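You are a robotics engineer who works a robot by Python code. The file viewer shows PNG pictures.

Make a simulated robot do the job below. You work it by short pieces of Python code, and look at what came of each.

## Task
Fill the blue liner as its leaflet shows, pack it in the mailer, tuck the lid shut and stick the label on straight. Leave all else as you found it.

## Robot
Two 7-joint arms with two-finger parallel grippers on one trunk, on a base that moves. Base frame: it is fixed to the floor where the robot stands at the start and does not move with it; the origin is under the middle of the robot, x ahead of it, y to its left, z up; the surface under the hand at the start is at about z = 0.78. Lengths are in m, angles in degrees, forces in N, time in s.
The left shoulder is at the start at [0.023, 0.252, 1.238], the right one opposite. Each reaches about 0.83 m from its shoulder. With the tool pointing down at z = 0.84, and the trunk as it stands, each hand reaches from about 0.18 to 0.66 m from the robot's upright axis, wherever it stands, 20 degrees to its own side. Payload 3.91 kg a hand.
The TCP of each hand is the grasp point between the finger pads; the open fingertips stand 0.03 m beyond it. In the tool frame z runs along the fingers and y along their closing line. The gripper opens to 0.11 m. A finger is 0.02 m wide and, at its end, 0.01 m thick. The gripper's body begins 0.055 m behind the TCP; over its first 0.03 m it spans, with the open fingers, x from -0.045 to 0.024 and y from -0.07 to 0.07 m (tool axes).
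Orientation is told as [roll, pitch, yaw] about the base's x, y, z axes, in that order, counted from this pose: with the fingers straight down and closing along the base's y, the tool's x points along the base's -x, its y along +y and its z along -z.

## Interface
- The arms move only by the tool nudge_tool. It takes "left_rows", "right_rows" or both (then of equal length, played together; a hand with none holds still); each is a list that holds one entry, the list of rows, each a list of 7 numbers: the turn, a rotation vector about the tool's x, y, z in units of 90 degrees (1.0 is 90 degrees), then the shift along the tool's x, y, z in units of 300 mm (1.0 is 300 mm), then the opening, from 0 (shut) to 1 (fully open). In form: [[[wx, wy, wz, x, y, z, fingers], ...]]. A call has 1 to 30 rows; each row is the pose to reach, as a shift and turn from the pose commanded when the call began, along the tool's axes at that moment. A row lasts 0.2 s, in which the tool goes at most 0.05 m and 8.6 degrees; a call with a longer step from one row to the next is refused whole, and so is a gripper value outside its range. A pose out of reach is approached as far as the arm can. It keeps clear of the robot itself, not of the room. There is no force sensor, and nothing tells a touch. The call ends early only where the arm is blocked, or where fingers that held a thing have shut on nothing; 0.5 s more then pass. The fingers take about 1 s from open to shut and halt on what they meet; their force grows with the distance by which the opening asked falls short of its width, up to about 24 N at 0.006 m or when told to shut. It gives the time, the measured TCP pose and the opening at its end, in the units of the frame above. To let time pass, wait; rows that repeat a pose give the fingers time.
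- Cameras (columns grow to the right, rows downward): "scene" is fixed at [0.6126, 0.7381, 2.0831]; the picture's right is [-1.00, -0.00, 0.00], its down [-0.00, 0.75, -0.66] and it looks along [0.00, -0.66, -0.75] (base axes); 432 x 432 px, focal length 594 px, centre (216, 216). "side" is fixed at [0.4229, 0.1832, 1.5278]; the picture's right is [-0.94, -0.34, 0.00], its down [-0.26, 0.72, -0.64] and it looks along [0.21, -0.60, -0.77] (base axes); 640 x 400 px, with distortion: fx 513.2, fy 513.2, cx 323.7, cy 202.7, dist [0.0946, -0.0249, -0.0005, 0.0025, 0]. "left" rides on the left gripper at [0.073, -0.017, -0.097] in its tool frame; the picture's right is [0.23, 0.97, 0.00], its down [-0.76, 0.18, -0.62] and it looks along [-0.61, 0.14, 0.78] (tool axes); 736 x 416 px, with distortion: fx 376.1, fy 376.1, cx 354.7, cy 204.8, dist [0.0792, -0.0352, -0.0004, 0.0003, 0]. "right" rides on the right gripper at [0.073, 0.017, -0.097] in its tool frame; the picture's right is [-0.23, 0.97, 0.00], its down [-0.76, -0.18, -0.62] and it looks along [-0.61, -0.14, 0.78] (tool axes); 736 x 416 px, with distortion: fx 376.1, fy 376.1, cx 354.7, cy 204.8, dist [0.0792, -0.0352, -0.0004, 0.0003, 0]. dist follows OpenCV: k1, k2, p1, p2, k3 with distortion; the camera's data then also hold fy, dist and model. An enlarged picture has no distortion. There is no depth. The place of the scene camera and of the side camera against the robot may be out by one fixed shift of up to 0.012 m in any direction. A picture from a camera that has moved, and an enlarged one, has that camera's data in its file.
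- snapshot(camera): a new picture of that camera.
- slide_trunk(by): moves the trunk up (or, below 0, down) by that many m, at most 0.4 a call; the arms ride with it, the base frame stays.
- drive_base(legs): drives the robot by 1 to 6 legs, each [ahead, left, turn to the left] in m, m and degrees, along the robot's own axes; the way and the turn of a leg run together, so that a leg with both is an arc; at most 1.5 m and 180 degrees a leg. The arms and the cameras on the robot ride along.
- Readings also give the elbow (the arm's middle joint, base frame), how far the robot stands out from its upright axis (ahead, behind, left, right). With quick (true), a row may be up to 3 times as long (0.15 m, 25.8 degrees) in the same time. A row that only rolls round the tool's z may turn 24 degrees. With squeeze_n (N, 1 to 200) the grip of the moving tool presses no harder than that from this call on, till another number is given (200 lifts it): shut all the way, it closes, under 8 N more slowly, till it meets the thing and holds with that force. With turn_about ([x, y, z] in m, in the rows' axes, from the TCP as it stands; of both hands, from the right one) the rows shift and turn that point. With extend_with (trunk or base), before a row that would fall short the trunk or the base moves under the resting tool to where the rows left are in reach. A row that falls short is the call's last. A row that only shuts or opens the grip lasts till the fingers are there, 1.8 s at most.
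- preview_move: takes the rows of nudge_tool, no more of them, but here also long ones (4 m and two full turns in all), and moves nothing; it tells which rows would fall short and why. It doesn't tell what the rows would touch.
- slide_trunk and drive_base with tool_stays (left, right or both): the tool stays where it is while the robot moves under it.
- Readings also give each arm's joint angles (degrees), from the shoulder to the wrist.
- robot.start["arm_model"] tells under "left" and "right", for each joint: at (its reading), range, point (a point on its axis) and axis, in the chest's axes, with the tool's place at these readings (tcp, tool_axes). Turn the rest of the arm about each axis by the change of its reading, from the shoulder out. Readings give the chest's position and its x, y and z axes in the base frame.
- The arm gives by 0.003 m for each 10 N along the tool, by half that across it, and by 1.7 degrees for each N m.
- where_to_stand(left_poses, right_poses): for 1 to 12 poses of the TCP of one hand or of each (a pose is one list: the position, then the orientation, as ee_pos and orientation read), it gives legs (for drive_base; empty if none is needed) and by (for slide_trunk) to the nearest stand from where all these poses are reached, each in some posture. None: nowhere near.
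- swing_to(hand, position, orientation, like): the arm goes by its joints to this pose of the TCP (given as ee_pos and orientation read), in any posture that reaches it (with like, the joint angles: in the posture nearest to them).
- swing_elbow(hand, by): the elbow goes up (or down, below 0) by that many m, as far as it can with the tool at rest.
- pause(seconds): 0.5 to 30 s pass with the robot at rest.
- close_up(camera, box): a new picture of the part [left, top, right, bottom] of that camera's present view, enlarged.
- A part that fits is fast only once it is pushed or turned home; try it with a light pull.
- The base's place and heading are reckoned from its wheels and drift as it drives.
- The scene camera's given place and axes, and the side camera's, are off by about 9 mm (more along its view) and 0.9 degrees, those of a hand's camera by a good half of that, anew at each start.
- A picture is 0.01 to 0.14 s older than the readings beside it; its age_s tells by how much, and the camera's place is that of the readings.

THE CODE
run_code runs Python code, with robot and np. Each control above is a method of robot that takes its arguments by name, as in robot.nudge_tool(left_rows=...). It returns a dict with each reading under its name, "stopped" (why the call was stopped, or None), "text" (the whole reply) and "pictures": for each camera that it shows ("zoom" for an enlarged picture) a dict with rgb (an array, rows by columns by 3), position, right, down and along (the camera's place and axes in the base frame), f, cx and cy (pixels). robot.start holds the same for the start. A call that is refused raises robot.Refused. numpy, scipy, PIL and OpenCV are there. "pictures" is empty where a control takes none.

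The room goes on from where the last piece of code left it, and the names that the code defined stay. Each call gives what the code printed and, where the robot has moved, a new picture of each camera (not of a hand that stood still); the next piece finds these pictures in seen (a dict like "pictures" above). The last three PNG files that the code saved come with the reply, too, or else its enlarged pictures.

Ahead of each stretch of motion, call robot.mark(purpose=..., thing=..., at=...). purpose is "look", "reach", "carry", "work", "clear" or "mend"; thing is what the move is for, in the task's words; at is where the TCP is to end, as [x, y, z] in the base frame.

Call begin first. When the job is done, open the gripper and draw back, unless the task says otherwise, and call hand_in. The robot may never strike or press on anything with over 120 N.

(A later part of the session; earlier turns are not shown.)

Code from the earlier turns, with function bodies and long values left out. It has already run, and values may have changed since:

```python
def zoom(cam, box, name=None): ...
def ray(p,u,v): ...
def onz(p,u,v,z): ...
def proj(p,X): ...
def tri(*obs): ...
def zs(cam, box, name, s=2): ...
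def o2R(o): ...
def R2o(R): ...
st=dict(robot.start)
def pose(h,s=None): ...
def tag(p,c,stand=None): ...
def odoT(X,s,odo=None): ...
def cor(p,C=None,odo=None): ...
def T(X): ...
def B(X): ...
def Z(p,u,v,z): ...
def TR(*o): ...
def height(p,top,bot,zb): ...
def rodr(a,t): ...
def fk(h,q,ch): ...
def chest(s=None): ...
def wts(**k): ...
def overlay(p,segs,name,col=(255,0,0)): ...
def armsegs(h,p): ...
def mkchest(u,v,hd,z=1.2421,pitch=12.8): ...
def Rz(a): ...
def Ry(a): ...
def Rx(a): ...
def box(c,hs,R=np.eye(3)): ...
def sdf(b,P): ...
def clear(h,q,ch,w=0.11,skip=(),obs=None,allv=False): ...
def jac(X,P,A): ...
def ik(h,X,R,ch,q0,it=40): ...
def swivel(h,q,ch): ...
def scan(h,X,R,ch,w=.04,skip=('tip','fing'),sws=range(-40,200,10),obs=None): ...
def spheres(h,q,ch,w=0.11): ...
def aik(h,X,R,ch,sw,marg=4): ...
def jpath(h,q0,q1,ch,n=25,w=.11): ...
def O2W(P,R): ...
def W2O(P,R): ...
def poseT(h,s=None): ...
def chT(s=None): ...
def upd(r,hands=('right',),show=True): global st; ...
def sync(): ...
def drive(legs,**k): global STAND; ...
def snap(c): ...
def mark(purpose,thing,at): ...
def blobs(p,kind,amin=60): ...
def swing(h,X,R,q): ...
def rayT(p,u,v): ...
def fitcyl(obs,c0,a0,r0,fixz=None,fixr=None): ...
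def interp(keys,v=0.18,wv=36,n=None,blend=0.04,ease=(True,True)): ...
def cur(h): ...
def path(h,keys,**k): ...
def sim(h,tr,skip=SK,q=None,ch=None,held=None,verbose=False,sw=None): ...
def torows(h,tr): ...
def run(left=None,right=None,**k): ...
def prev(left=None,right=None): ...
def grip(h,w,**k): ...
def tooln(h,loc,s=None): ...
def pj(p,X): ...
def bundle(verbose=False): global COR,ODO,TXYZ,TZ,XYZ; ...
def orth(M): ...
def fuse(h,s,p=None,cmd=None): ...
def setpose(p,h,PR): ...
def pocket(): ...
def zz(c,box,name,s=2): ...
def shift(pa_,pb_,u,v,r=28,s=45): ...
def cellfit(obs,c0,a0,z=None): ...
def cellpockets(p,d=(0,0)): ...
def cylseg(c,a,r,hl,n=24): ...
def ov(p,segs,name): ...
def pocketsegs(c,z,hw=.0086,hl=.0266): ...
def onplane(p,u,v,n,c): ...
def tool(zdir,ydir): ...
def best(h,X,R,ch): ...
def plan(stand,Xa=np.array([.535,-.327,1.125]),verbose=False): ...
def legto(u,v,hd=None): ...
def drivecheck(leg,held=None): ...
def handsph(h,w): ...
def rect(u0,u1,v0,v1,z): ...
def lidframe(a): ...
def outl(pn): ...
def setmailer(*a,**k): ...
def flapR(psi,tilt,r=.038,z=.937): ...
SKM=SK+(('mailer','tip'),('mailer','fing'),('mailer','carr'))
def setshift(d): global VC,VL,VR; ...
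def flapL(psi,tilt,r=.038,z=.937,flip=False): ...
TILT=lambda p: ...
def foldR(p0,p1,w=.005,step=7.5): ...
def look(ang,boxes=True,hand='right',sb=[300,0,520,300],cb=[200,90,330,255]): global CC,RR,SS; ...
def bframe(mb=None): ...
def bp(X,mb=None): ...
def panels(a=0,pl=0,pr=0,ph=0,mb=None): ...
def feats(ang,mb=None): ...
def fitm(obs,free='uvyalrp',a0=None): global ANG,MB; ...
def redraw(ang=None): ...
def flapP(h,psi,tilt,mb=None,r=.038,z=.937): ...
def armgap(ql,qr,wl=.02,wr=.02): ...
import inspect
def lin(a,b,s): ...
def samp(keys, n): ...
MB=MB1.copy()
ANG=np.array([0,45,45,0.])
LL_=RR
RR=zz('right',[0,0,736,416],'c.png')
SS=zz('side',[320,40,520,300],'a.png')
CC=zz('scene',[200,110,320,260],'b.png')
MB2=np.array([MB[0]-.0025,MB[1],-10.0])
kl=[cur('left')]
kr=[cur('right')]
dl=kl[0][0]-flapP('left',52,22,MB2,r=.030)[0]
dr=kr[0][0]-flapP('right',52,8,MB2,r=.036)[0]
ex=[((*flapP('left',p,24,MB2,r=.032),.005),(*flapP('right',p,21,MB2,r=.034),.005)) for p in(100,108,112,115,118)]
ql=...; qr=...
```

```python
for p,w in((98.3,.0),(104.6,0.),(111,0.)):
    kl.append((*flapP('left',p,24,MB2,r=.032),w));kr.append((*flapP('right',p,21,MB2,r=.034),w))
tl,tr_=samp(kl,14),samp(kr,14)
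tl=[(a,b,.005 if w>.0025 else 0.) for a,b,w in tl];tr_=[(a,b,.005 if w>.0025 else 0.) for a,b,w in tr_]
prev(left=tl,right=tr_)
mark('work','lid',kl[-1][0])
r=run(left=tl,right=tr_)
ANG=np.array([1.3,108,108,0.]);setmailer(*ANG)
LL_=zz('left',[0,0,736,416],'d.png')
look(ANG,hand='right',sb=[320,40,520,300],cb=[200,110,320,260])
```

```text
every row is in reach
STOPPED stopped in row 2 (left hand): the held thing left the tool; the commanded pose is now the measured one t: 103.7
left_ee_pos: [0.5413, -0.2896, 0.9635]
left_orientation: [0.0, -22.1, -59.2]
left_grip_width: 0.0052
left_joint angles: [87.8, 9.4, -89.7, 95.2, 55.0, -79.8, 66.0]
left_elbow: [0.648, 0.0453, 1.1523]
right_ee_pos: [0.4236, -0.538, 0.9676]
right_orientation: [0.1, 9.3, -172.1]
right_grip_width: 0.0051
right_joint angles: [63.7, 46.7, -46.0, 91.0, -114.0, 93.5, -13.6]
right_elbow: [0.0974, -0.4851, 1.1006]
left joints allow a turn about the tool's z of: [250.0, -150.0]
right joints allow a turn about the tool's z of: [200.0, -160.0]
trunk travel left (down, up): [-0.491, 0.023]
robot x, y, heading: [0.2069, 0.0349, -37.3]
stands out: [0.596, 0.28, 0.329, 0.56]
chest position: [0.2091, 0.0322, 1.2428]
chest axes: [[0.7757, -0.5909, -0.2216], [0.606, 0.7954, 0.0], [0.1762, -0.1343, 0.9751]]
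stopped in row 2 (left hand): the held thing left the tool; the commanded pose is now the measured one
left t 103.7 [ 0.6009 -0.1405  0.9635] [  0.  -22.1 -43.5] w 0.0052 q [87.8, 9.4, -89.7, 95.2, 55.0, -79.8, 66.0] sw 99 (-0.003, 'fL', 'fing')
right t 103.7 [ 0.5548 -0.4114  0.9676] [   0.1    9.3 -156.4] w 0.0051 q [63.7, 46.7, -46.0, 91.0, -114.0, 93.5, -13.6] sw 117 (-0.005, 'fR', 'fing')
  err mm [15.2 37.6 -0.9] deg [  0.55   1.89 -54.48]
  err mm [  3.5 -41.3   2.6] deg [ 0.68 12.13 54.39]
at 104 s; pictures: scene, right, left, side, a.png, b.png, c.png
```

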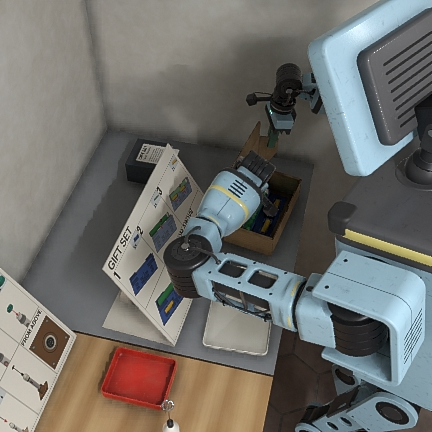

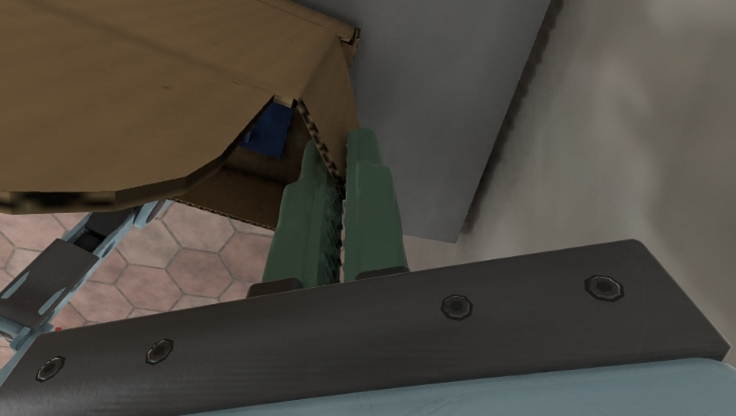

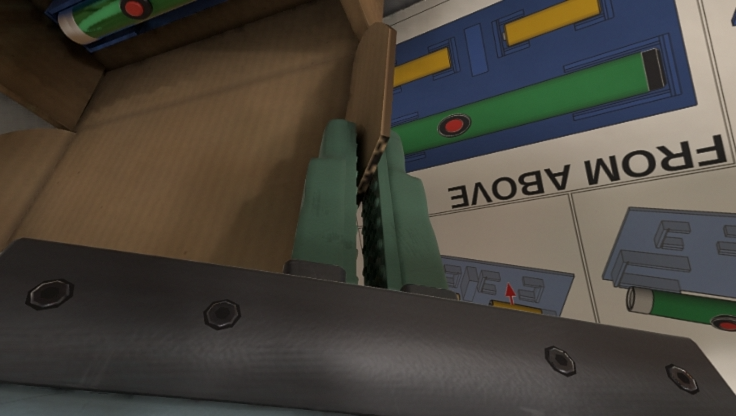

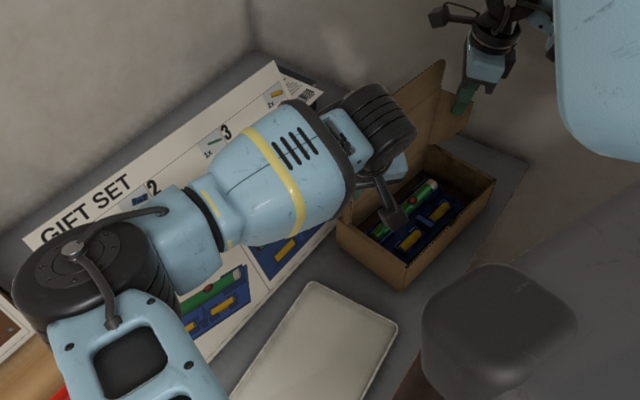

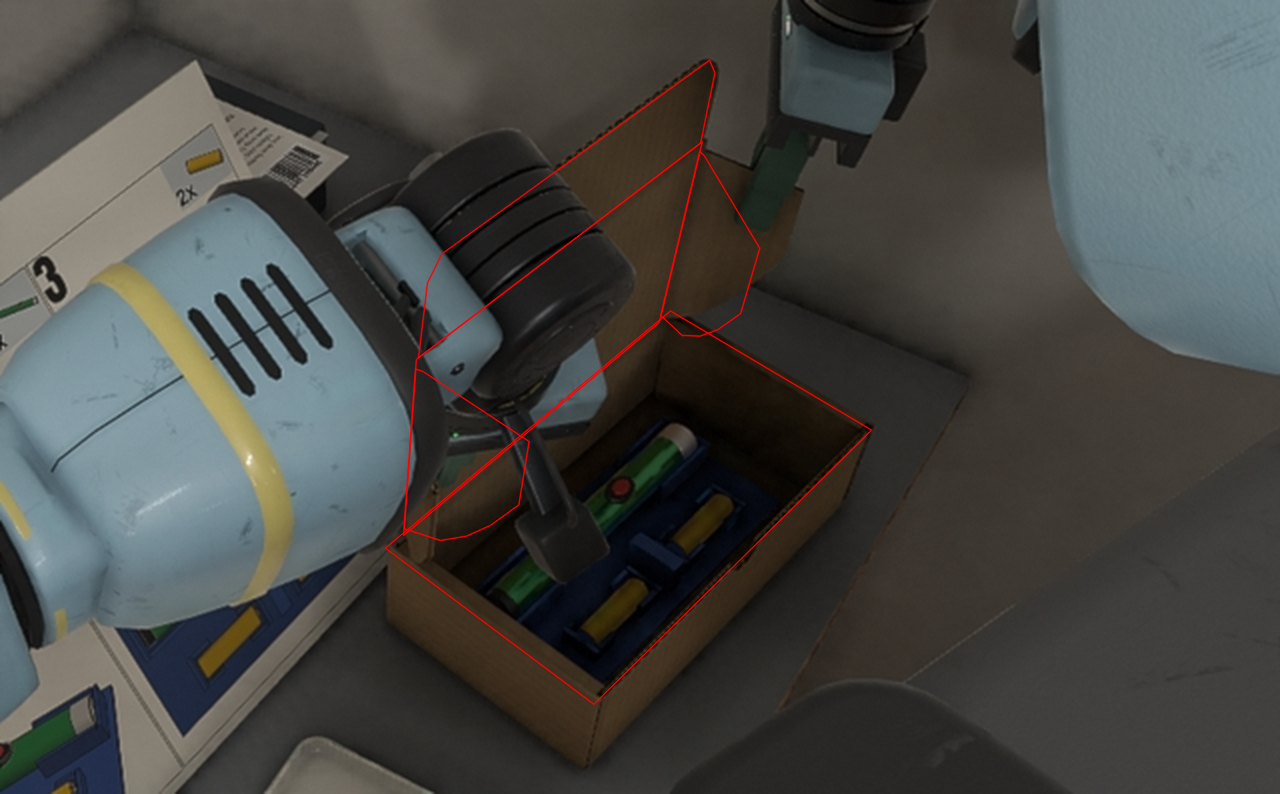

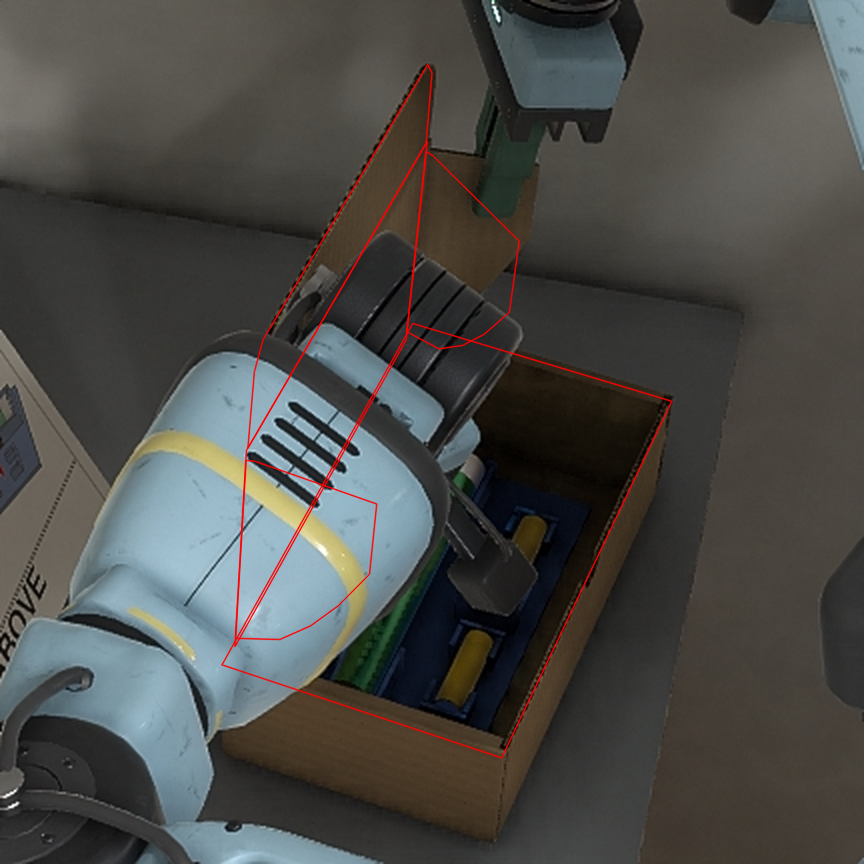

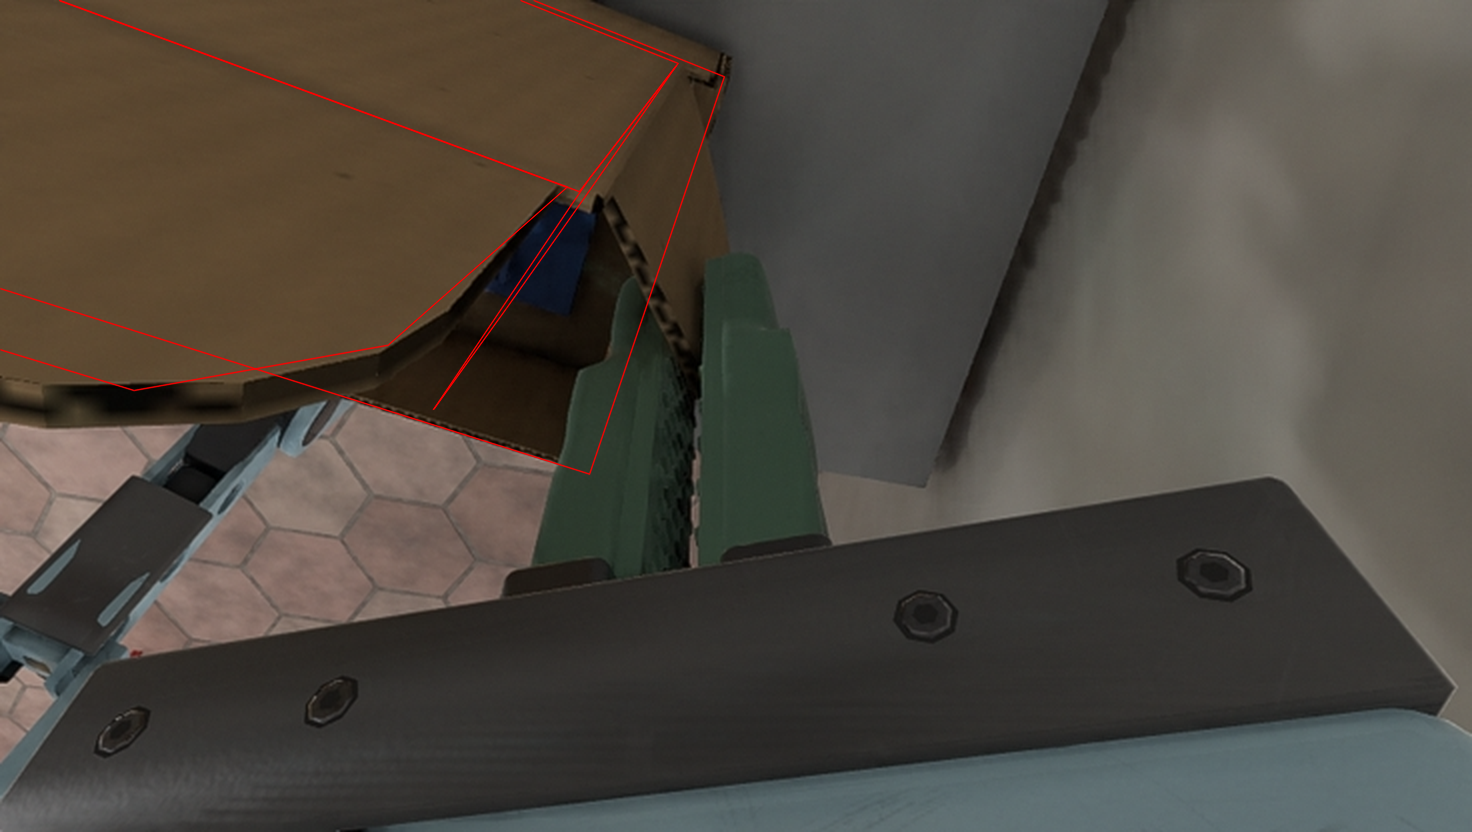

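```python
fitm([('FLt',SS,600,695),('FRt',SS,874,428),('FLb',SS,585,767),('BLb',SS,387,618),('tR',SS,703,60),('fRt',SS,803,190),
('FLt',CC,503,749),('FRt',CC,673,398),('FLb',CC,493,841),('tR',CC,428,66),('fRt',CC,539,166),('fLt',LL_,778,277)],free='uvyalr',a0=[1.3,52,52,0])
for h in('left','right'):
    P,R,w=cur(h);tip=P+.03*R[:,2];O,Rf,_=panels(*ANG)['fL' if h=='left' else 'fR']
    print(h,'tip in flap frame',np.round(Rf.T@(tip-O),4))
MB2=np.array([MB[0]-.0025,MB[1],-10.0])
def flapO(psi,tilt,off,r=.034):
    P,R=flapP('right',psi,tilt,MB2,r=r);n=bframe(MB2)[1]@Rz(-psi)@[-1,0,0]   # n: flap's inner normal
    return P+off*n,R
kl=[cur('left')];kr=[cur('right')]
dl=kl[0][0]-flapP('left',56.5,22,MB2,r=.029)[0];dr=kr[0][0]-flapO(56.4,9.3,0,.036)[0];print(dl,dr)
```

```text
MB [ 0.5436 -0.2727 -9.4042] a,pl,pr,ph [ 0.9 50.4 55.6  0. ] [2.5 1.3 2.  0.5 3.8 0.7 1.6 1.2 0.3 3.4 0.7 0.4]
left tip in flap frame [0.0005 0.0307 0.0876]
right tip in flap frame [-0.0011 -0.0352  0.09  ]
[ 0.0013  0.0047 -0.0013] [0.003  0.0013 0.001 ]
at 104 s; pictures: none, as the robot has not moved
```

```python
MB2=np.array([.5430,-.2700,-9.8])
dl=kl[0][0]-flapP('left',56.3,22,MB2,r=.030)[0];dr=kr[0][0]-flapO(56.6,9.3,0,.035)[0];print(dl,dr)
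for s in np.linspace(0,1,10)[1:]:
    psi=56.4+(111-56.4)*s
    P,R=flapP('left',psi,22.1,MB2,r=.030);kl.append((P+dl*[1-s,1-s,1],R,0.))
    P,R=flapO(psi,9.3+11.7*min(1,s*1.3),.0045*min(1,s*3),.035);kr.append((P+dr*(1-s),R,.012))
tl,tr_=samp(kl,13),samp(kr,13)
tl=[(a,b,0.) for a,b,w in tl];tr_=[(a,b,.012) for a,b,w in tr_]
sk=SKM+('fL','fR');ql=sim('left',tl,skip=sk);qr=sim('right',tr_,skip=sk);print(armgap(ql,qr))
prev(left=tl,right=tr_)
mark('work','lid',kl[-1][0])
r=run(left=tl,right=tr_)
MB=MB2.copy();ANG=np.array([0,108,108,0.]);setmailer(*ANG)
LL_=zz('left',[0,0,736,416],'d.png')
look(ANG,hand='right',sb=[320,40,520,300],cb=[200,110,320,260])
```

```text
[ 0.0005  0.0011 -0.0013] [-0.0003 -0.0019  0.001 ]
left rows 13 min (0.014, 'tuck', 'body') at 12 sw [99, 100, 100, 101, 101, 102, 103, 104, 104, 105, 106, 106, 106] 106 q [  85.  -10.  -85.   73.   50. -100.  112.] err 0
right rows 13 min (0.018, 'lid', 'tip') at 12 sw [117, 117, 117, 117, 118, 118, 118, 119, 119, 120, 121, 121, 122] 122 q [  54.   43.  -42.  108. -137.   95.   51.] err 0
(np.float64(0.035), 'wrist', 'wrist')
every row is in reach
left t 106.9 [ 0.5893 -0.1761  0.9644] [ -0.2 -21.9  11.8] w 0.0022 q [84.0, -9.3, -84.5, 73.1, 49.4, -101.1, 112.0] sw 108 (0.011, 'fL', 'tip')
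right t 106.9 [ 0.5545 -0.3677  0.9652] [  0.4  21.1 148.8] w 0.0127 q [54.5, 43.2, -42.7, 108.0, -137.3, 95.4, 51.9] sw 122 (0.016, 'fR', 'tip')
  err mm [-0.5  1.8  0.9] deg [-0.22  0.16  0.54]
  err mm [-0.2 -1.4  0.2] deg [-0.37  0.11 -0.53]
at 107 s; pictures: scene, right, left, side, a.png, b.png, c.png
```

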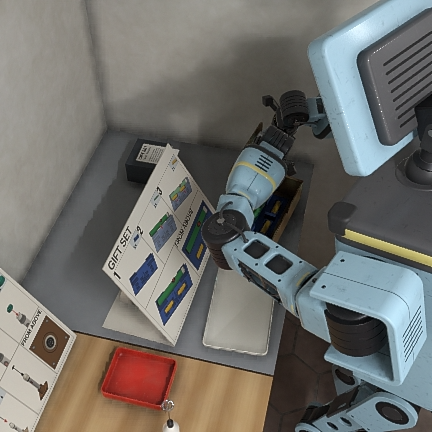

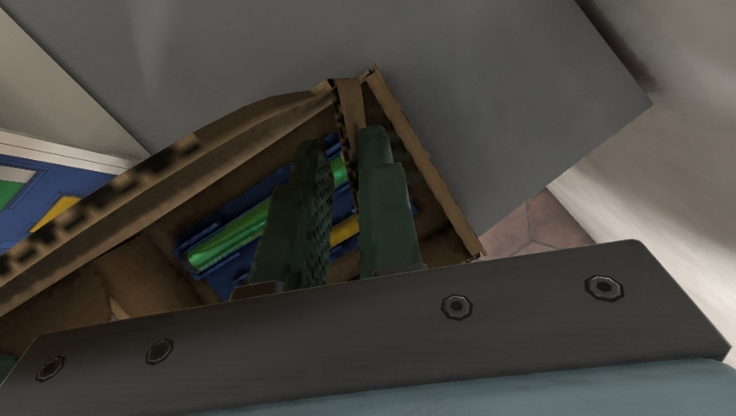

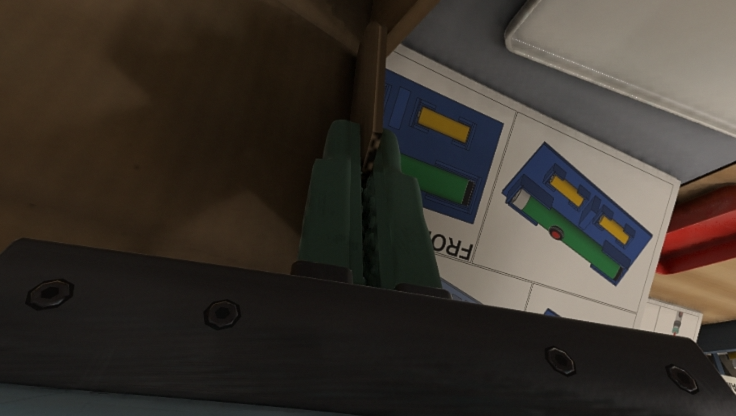

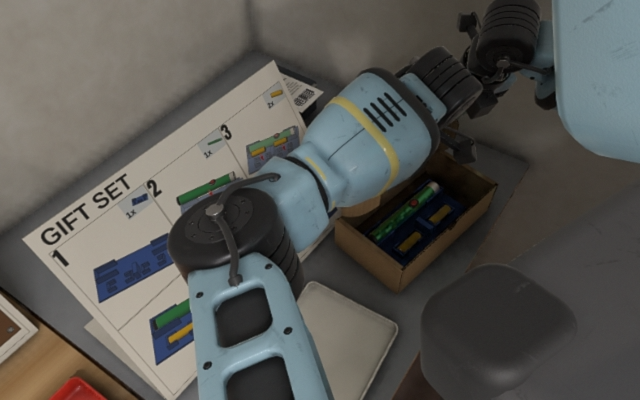

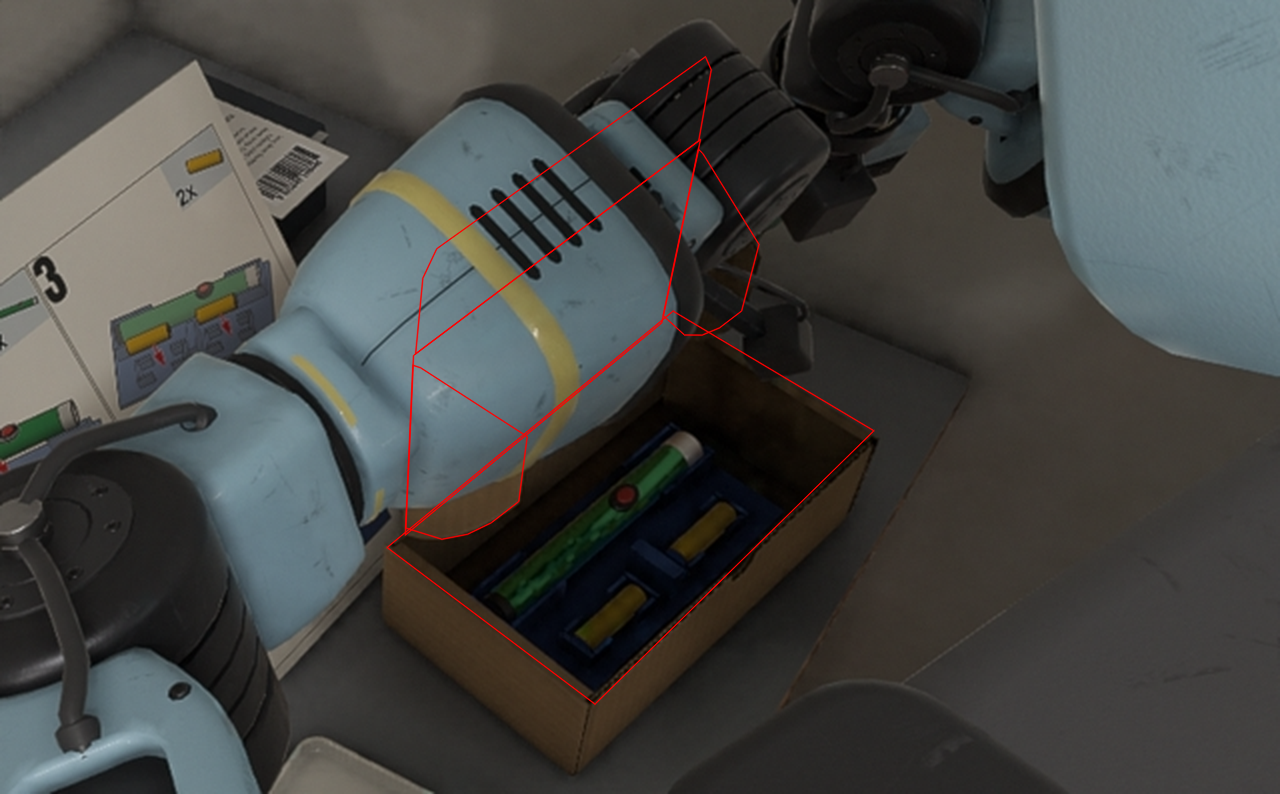

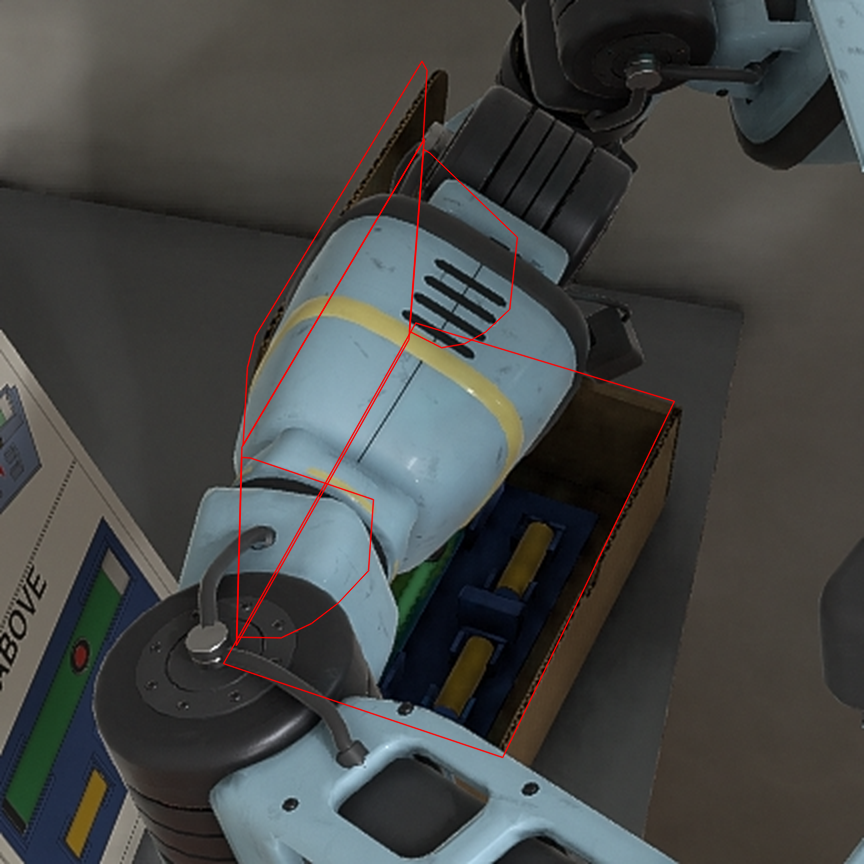

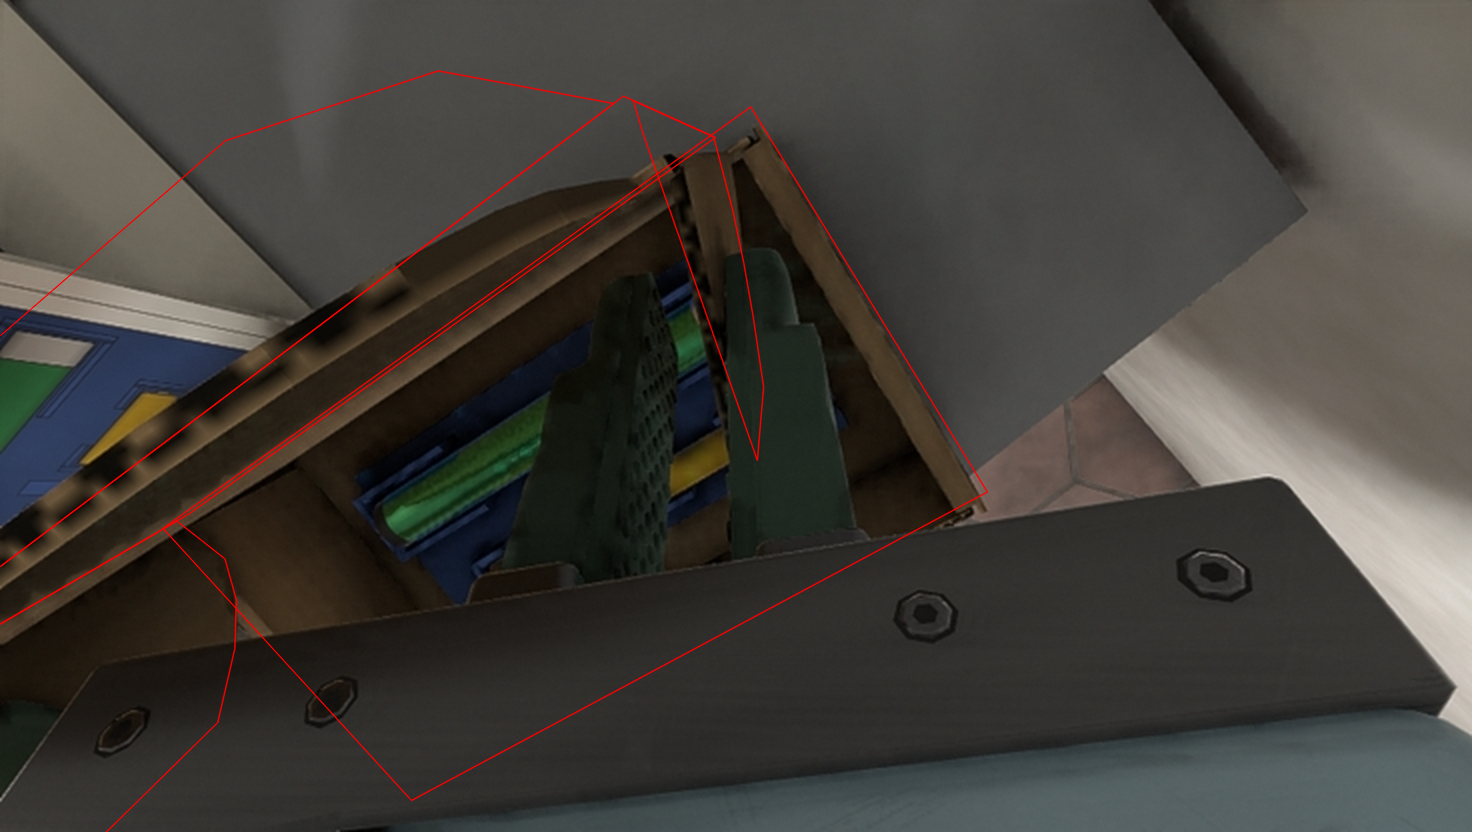

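```python
_feats0=feats
def feats(ang,mb=None):
    F=_feats0(ang,mb);pn=panels(*ang,mb=mb);g=lambda n,y,z:pn[n][0]+pn[n][1]@[0,y,z]
    F.update(fRc=g('fR',-.003,.1295),fLc=g('fL',.003,.1295),hR=g('lid',-.1135,0),hL=g('lid',.1135,0),fLm=g('fL',.035,.02),fRm=g('fR',-.035,.02));return F
fitm([('FLt',SS,588,702),('FRt',SS,877,437),('FLb',SS,574,774),('BLb',SS,382,620),('BLt',SS,385,545),
('FRt',CC,680,410),('tR',CC,438,72),('BRt',RR,757,128),('FRt',RR,985,512),('fRc',RR,672,165),('fRc-fRt',RR,716,365),('fRc-fRt',RR,694,265),('tL-tR',RR,20,535),('tL-tR',RR,330,322)],free='uvyar')
redraw(ANG)
im=np.clip(LL_['rgb'].astype(float)*2.2,0,255).astype(np.uint8);q_=dict(LL_);q_['rgb']=im
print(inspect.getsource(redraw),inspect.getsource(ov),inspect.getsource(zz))
```

```text
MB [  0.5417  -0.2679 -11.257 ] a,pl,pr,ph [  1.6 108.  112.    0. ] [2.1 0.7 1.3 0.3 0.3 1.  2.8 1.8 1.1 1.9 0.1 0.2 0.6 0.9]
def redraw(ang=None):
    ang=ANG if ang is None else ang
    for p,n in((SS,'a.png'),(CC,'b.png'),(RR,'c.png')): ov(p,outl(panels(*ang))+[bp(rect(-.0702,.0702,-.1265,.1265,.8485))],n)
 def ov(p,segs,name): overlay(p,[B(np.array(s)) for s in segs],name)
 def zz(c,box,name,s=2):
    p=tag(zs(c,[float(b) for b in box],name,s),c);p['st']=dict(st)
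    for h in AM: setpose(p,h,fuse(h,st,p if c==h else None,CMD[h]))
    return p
at 107 s; pictures: a.png, b.png, c.png
```

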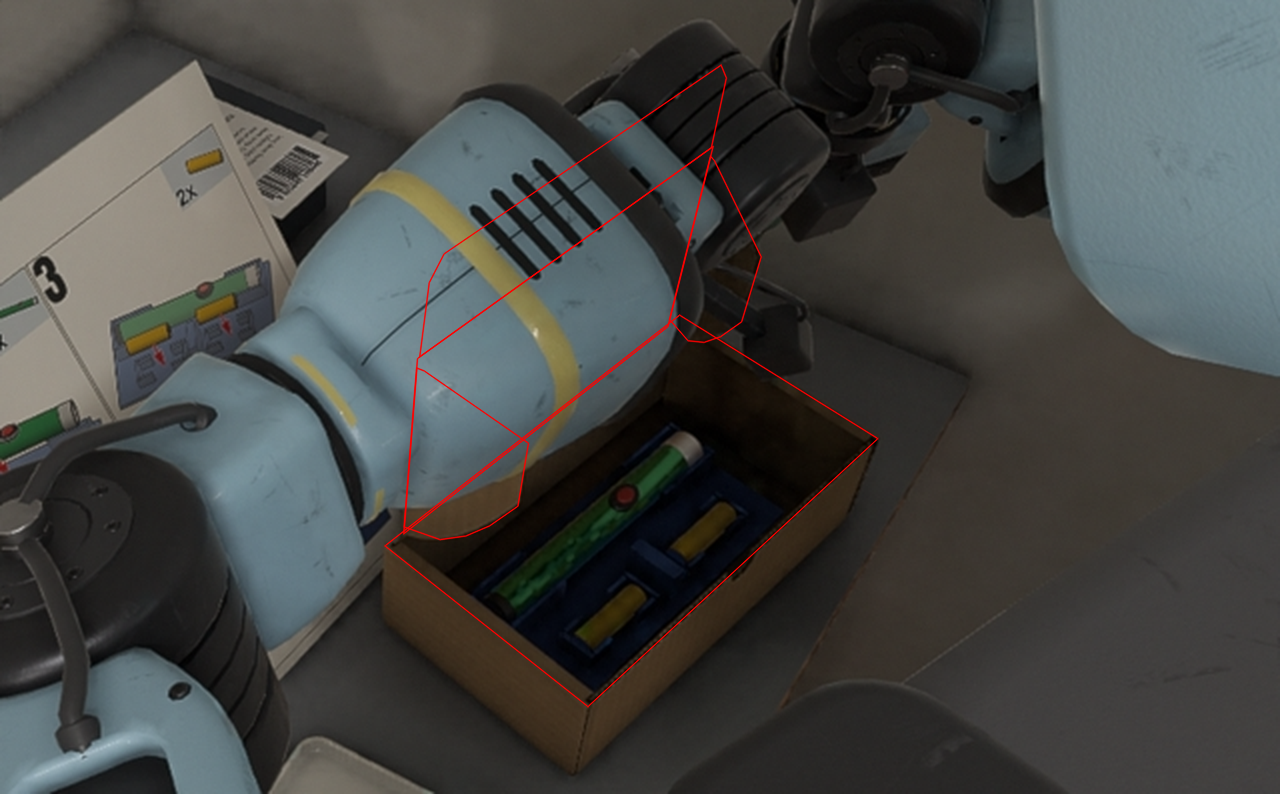

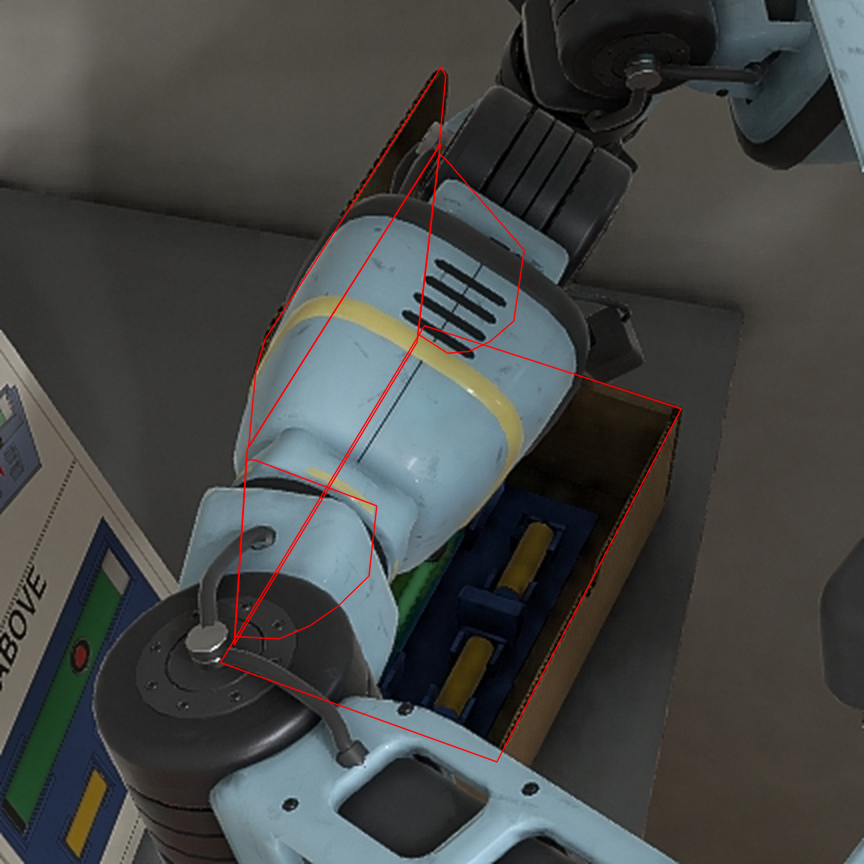

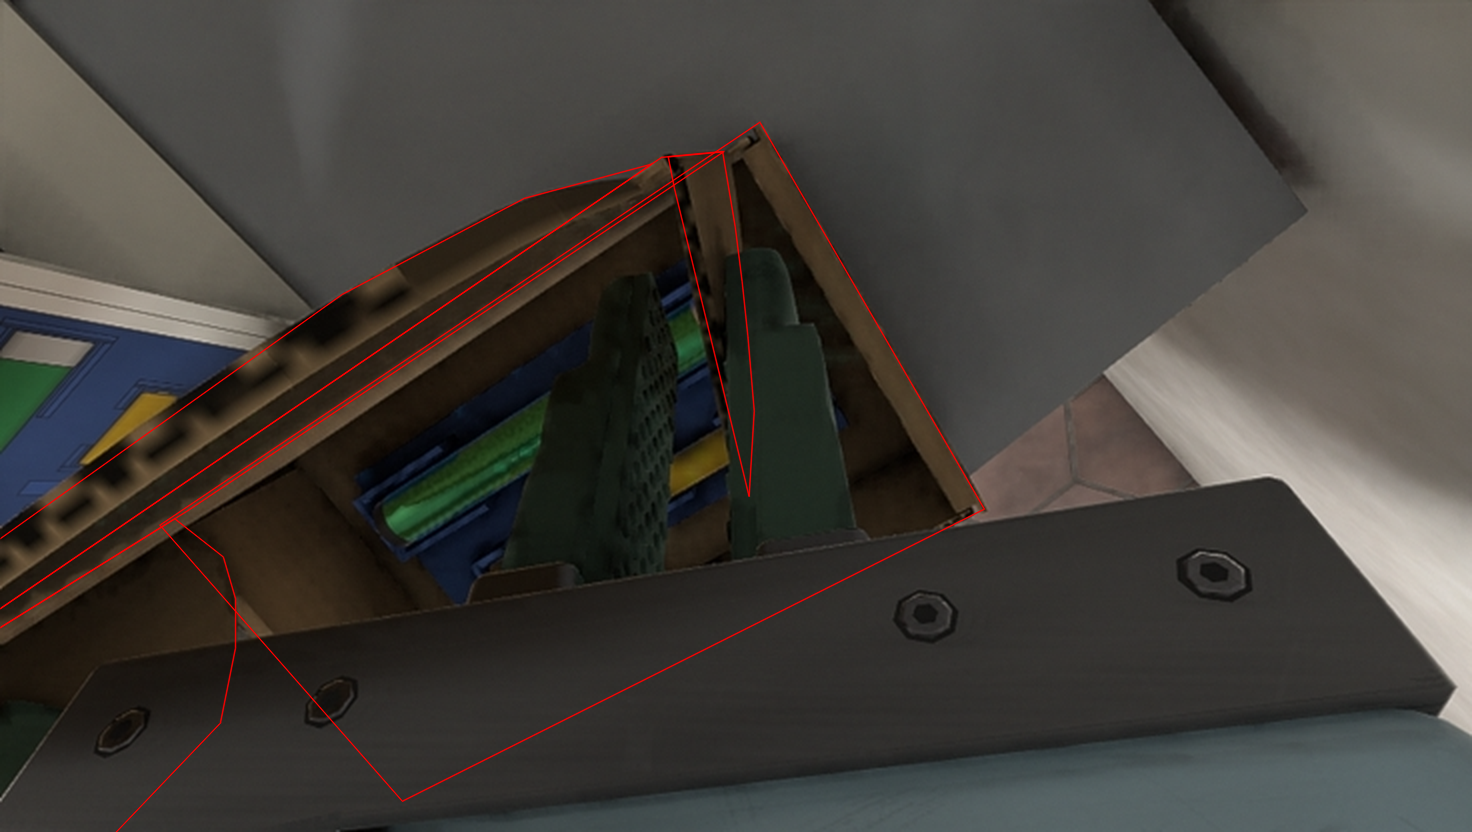

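```python
kl=[cur('left')];kr=[cur('right')]
for s in np.linspace(0,1,5)[1:]:
    psi=111-25*s
    P,R=flapP('left',psi,22.1,MB2,r=.030);kl.append((P+dl*[0,0,1],R,0. if s<.6 else .03))
    P,R=flapO(psi,21,.0045*(1-s),.035+.005*s);kr.append((P,R,.012 if s<.6 else .03))
tl,tr_=samp(kl,6),samp(kr,6)
mark('clear','lid',kl[-1][0])
r=run(left=tl,right=tr_)
ANG=np.array([1,88,88,0.]);setmailer(*ANG)
SS=zz('side',[320,40,520,300],'a.png');CC=zz('left',[0,0,736,416],'b.png');RR=zz('right',[0,0,736,416],'c.png');redraw()
```

```text
left t 108.5 [ 0.5895 -0.1586  0.9647] [  0.  -22.  -13.8] w 0.0301 q [85.5, -0.5, -87.4, 86.6, 50.6, -93.1, 93.2] sw 104 (-0.004, 'fL', 'fing')
right t 108.5 [ 0.5407 -0.3895  0.9631] [  0.2  20.9 174.2] w 0.0301 q [53.1, 51.4, -41.2, 107.4, -124.6, 84.4, 23.6] sw 116 (-0.007, 'fR', 'fing')
  err mm [-0.7  1.4  1.2] deg [0.02 0.1  0.01]
  err mm [-0.5 -1.  -1.9] deg [-0.18  0.12 -0.06]
at 109 s; pictures: scene, right, left, side, a.png, b.png, c.png
```

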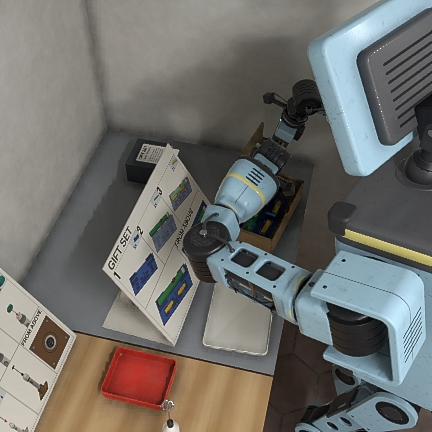

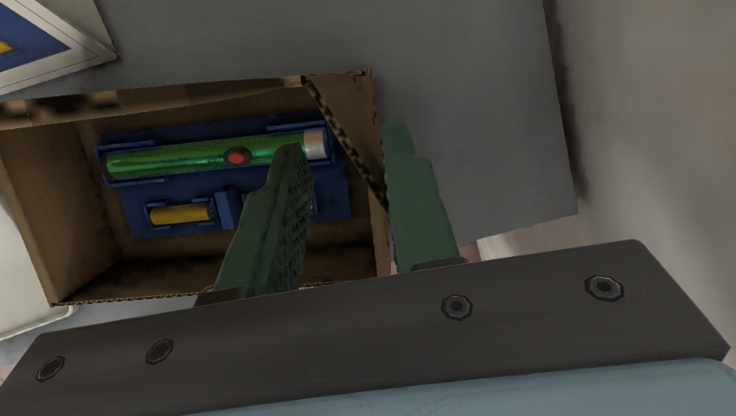

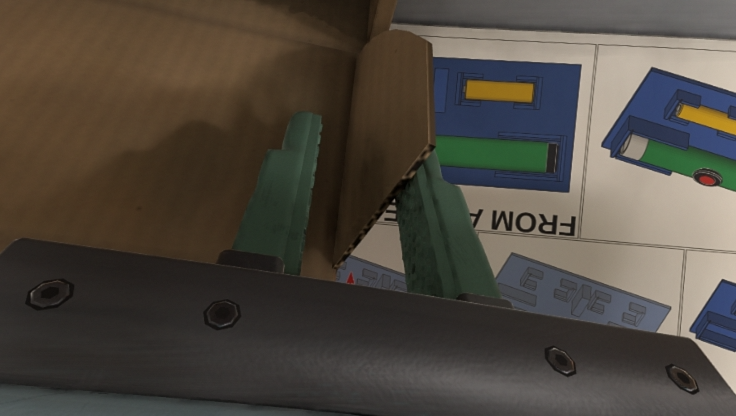

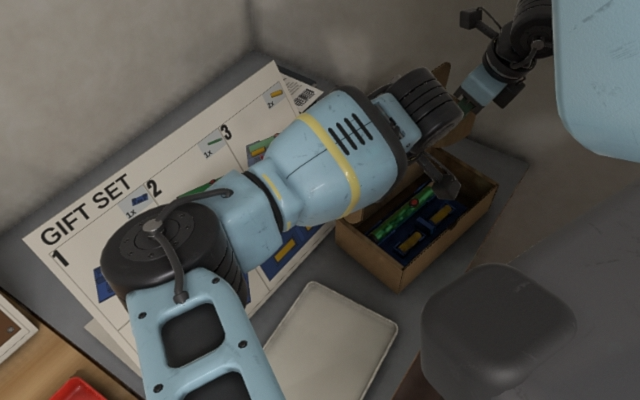

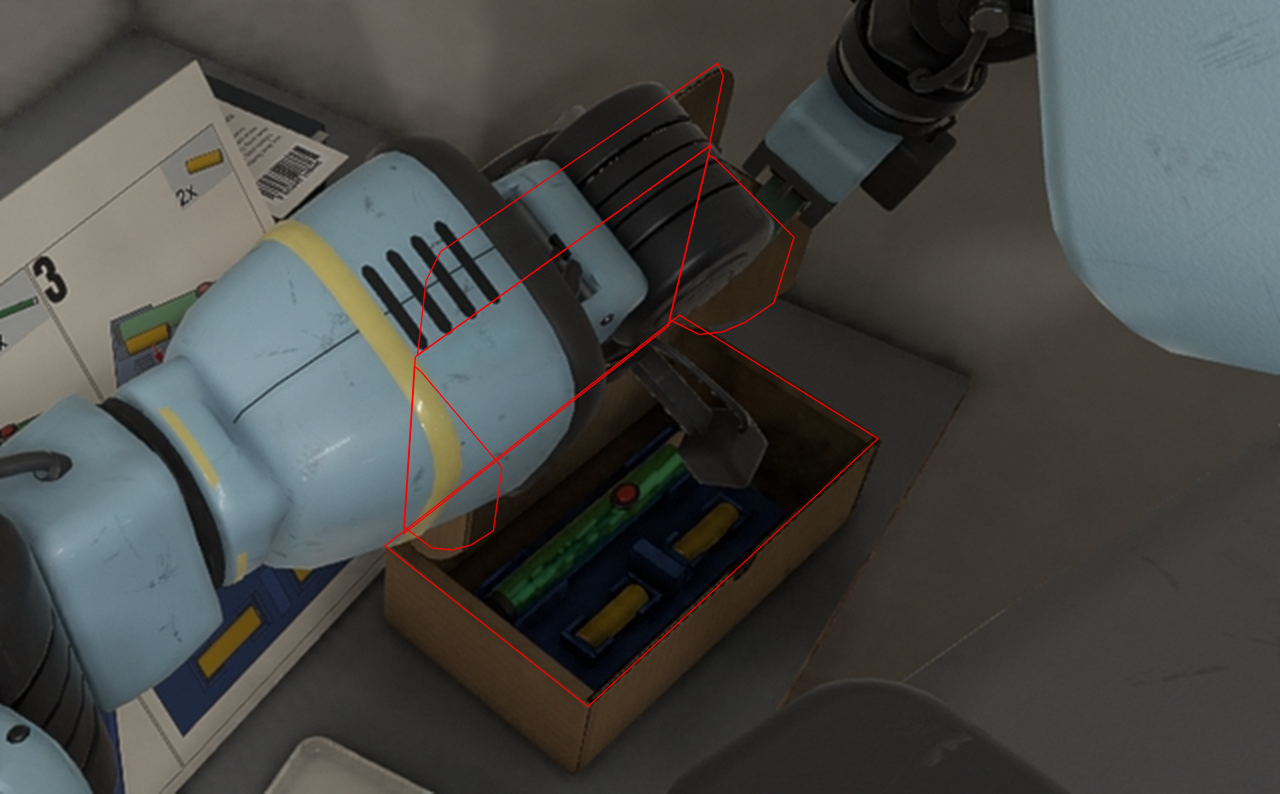

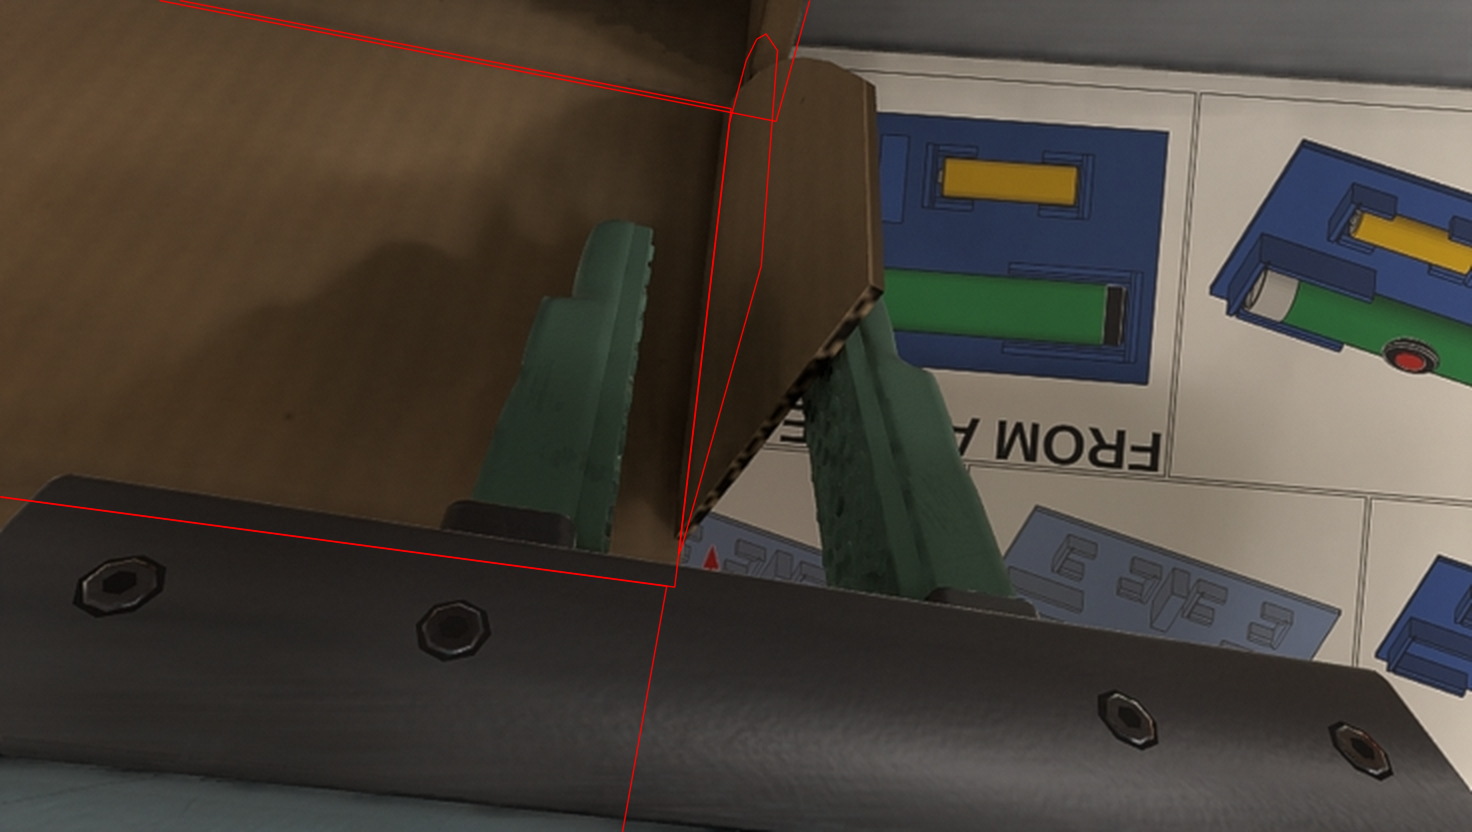

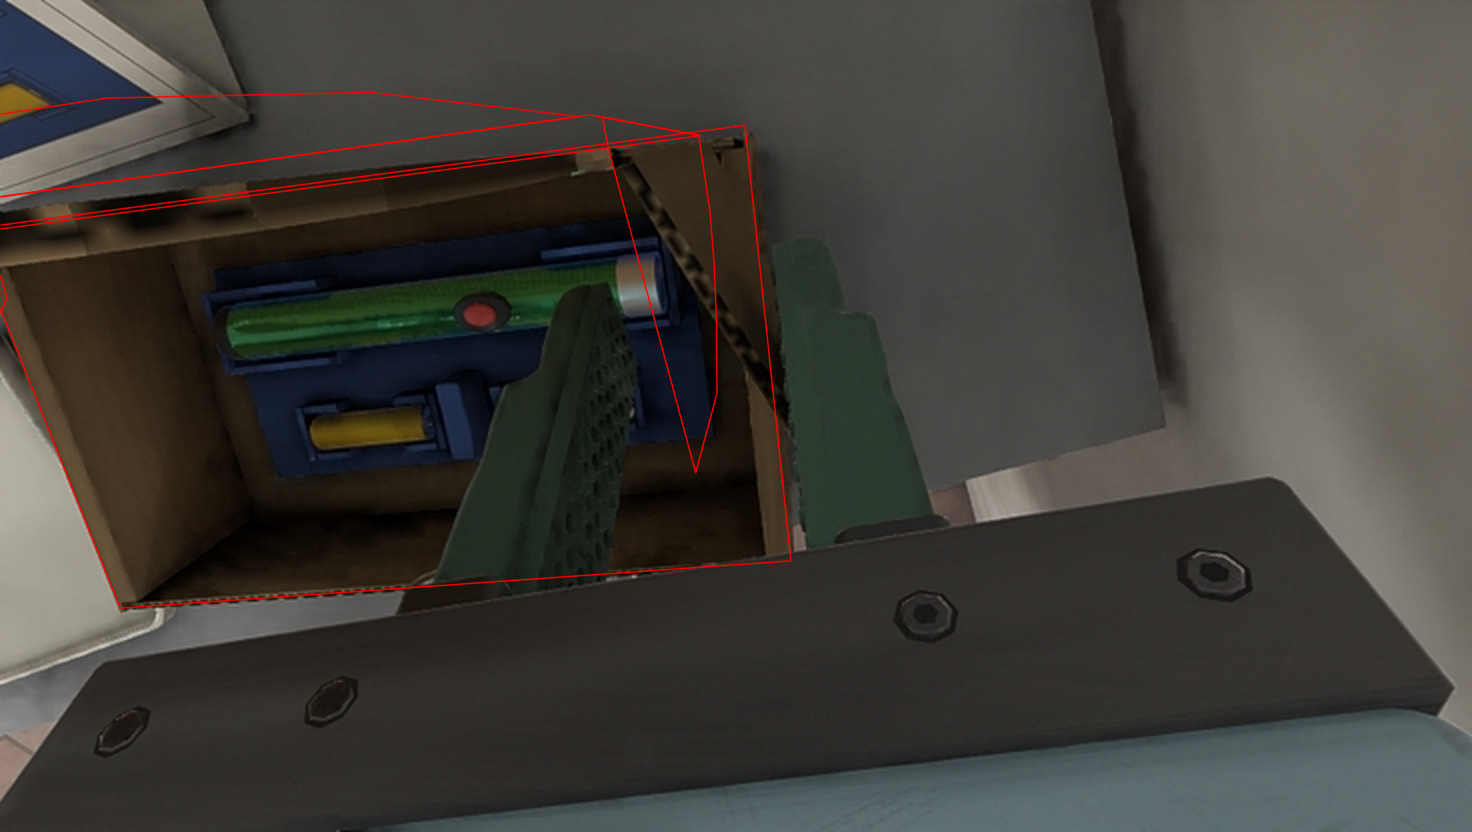

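```python
fitm([('FLt',SS,588,702),('FRt',SS,878,438),('FLb',SS,576,772),('BLb',SS,384,618),('tR',SS,718,68),('fRt',SS,812,225),
('fLt',CC,876,289),('fLb',CC,871,84),('fLc',CC,686,535),('BRt',RR,750,135),('FLt',RR,122,609),('fRc',RR,620,158),('fRc-fRt',RR,780,405),('fRc-fRt',RR,700,280),('tL-tR',RR,20,232),('tL-tR',RR,180,207)],free='uvyalr')
for h in('left','right'):
    P,R,w=cur(h);O,Rf,_=panels(*ANG)['fL' if h=='left' else 'fR']
    for sy in(-1,1):
        print(h,sy,[np.round(Rf.T@(P+R@[x,sy*w/2,z]-O),4).tolist() for x in(-.01,.01) for z in(.028,0)])
```

```text
MB [  0.5413  -0.2689 -11.3474] a,pl,pr,ph [ 2.3 69.8 69.5  0. ] [1.5 0.5 2.  0.3 4.1 2.4 0.8 1.1 2.  2.6 0.6 0.9 0.8 0.4 1.3 1.1]
left -1 [[-0.0189, 0.0139, 0.0937], [-0.0218, 0.0229, 0.12], [-0.0247, 0.0318, 0.0869], [-0.0275, 0.0408, 0.1133]]
left 1 [[0.0096, 0.023, 0.0936], [0.0068, 0.032, 0.12], [0.0039, 0.0409, 0.0869], [0.0011, 0.0499, 0.1132]]
right -1 [[-0.0255, -0.0361, 0.0886], [-0.0277, -0.0448, 0.1151], [-0.0206, -0.0178, 0.095], [-0.0228, -0.0265, 0.1215]]
right 1 [[0.0035, -0.0439, 0.0885], [0.0012, -0.0526, 0.115], [0.0084, -0.0256, 0.0949], [0.0062, -0.0343, 0.1214]]
at 109 s; pictures: none, as the robot has not moved
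```

```python
r=run(left=[(*cur('left')[:2],.06)],right=[(*cur('right')[:2],.06)])
SS=zz('side',[320,40,520,300],'a.png');CC=zz('left',[0,0,736,416],'b.png');RR=zz('right',[0,0,736,416],'c.png');redraw([2,59,59,0])
```

```text
left t 109.1 [ 0.5894 -0.1585  0.9646] [ -0.  -22.1 -13.9] w 0.0603 q [85.5, -0.5, -87.4, 86.6, 50.5, -93.1, 93.2] sw 104 (0.015, 'fL', 'fing')
right t 109.1 [ 0.5405 -0.3894  0.9631] [  0.2  20.9 174.2] w 0.0605 q [53.1, 51.4, -41.2, 107.4, -124.6, 84.4, 23.6] sw 116 (0.017, 'fR', 'fing')
  err mm [-0.8  1.5  1.1] deg [ 0.   -0.   -0.09]
  err mm [-0.6 -0.9 -1.9] deg [-0.18  0.12 -0.06]
at 109 s; pictures: scene, right, left, side, a.png, b.png, c.png
```

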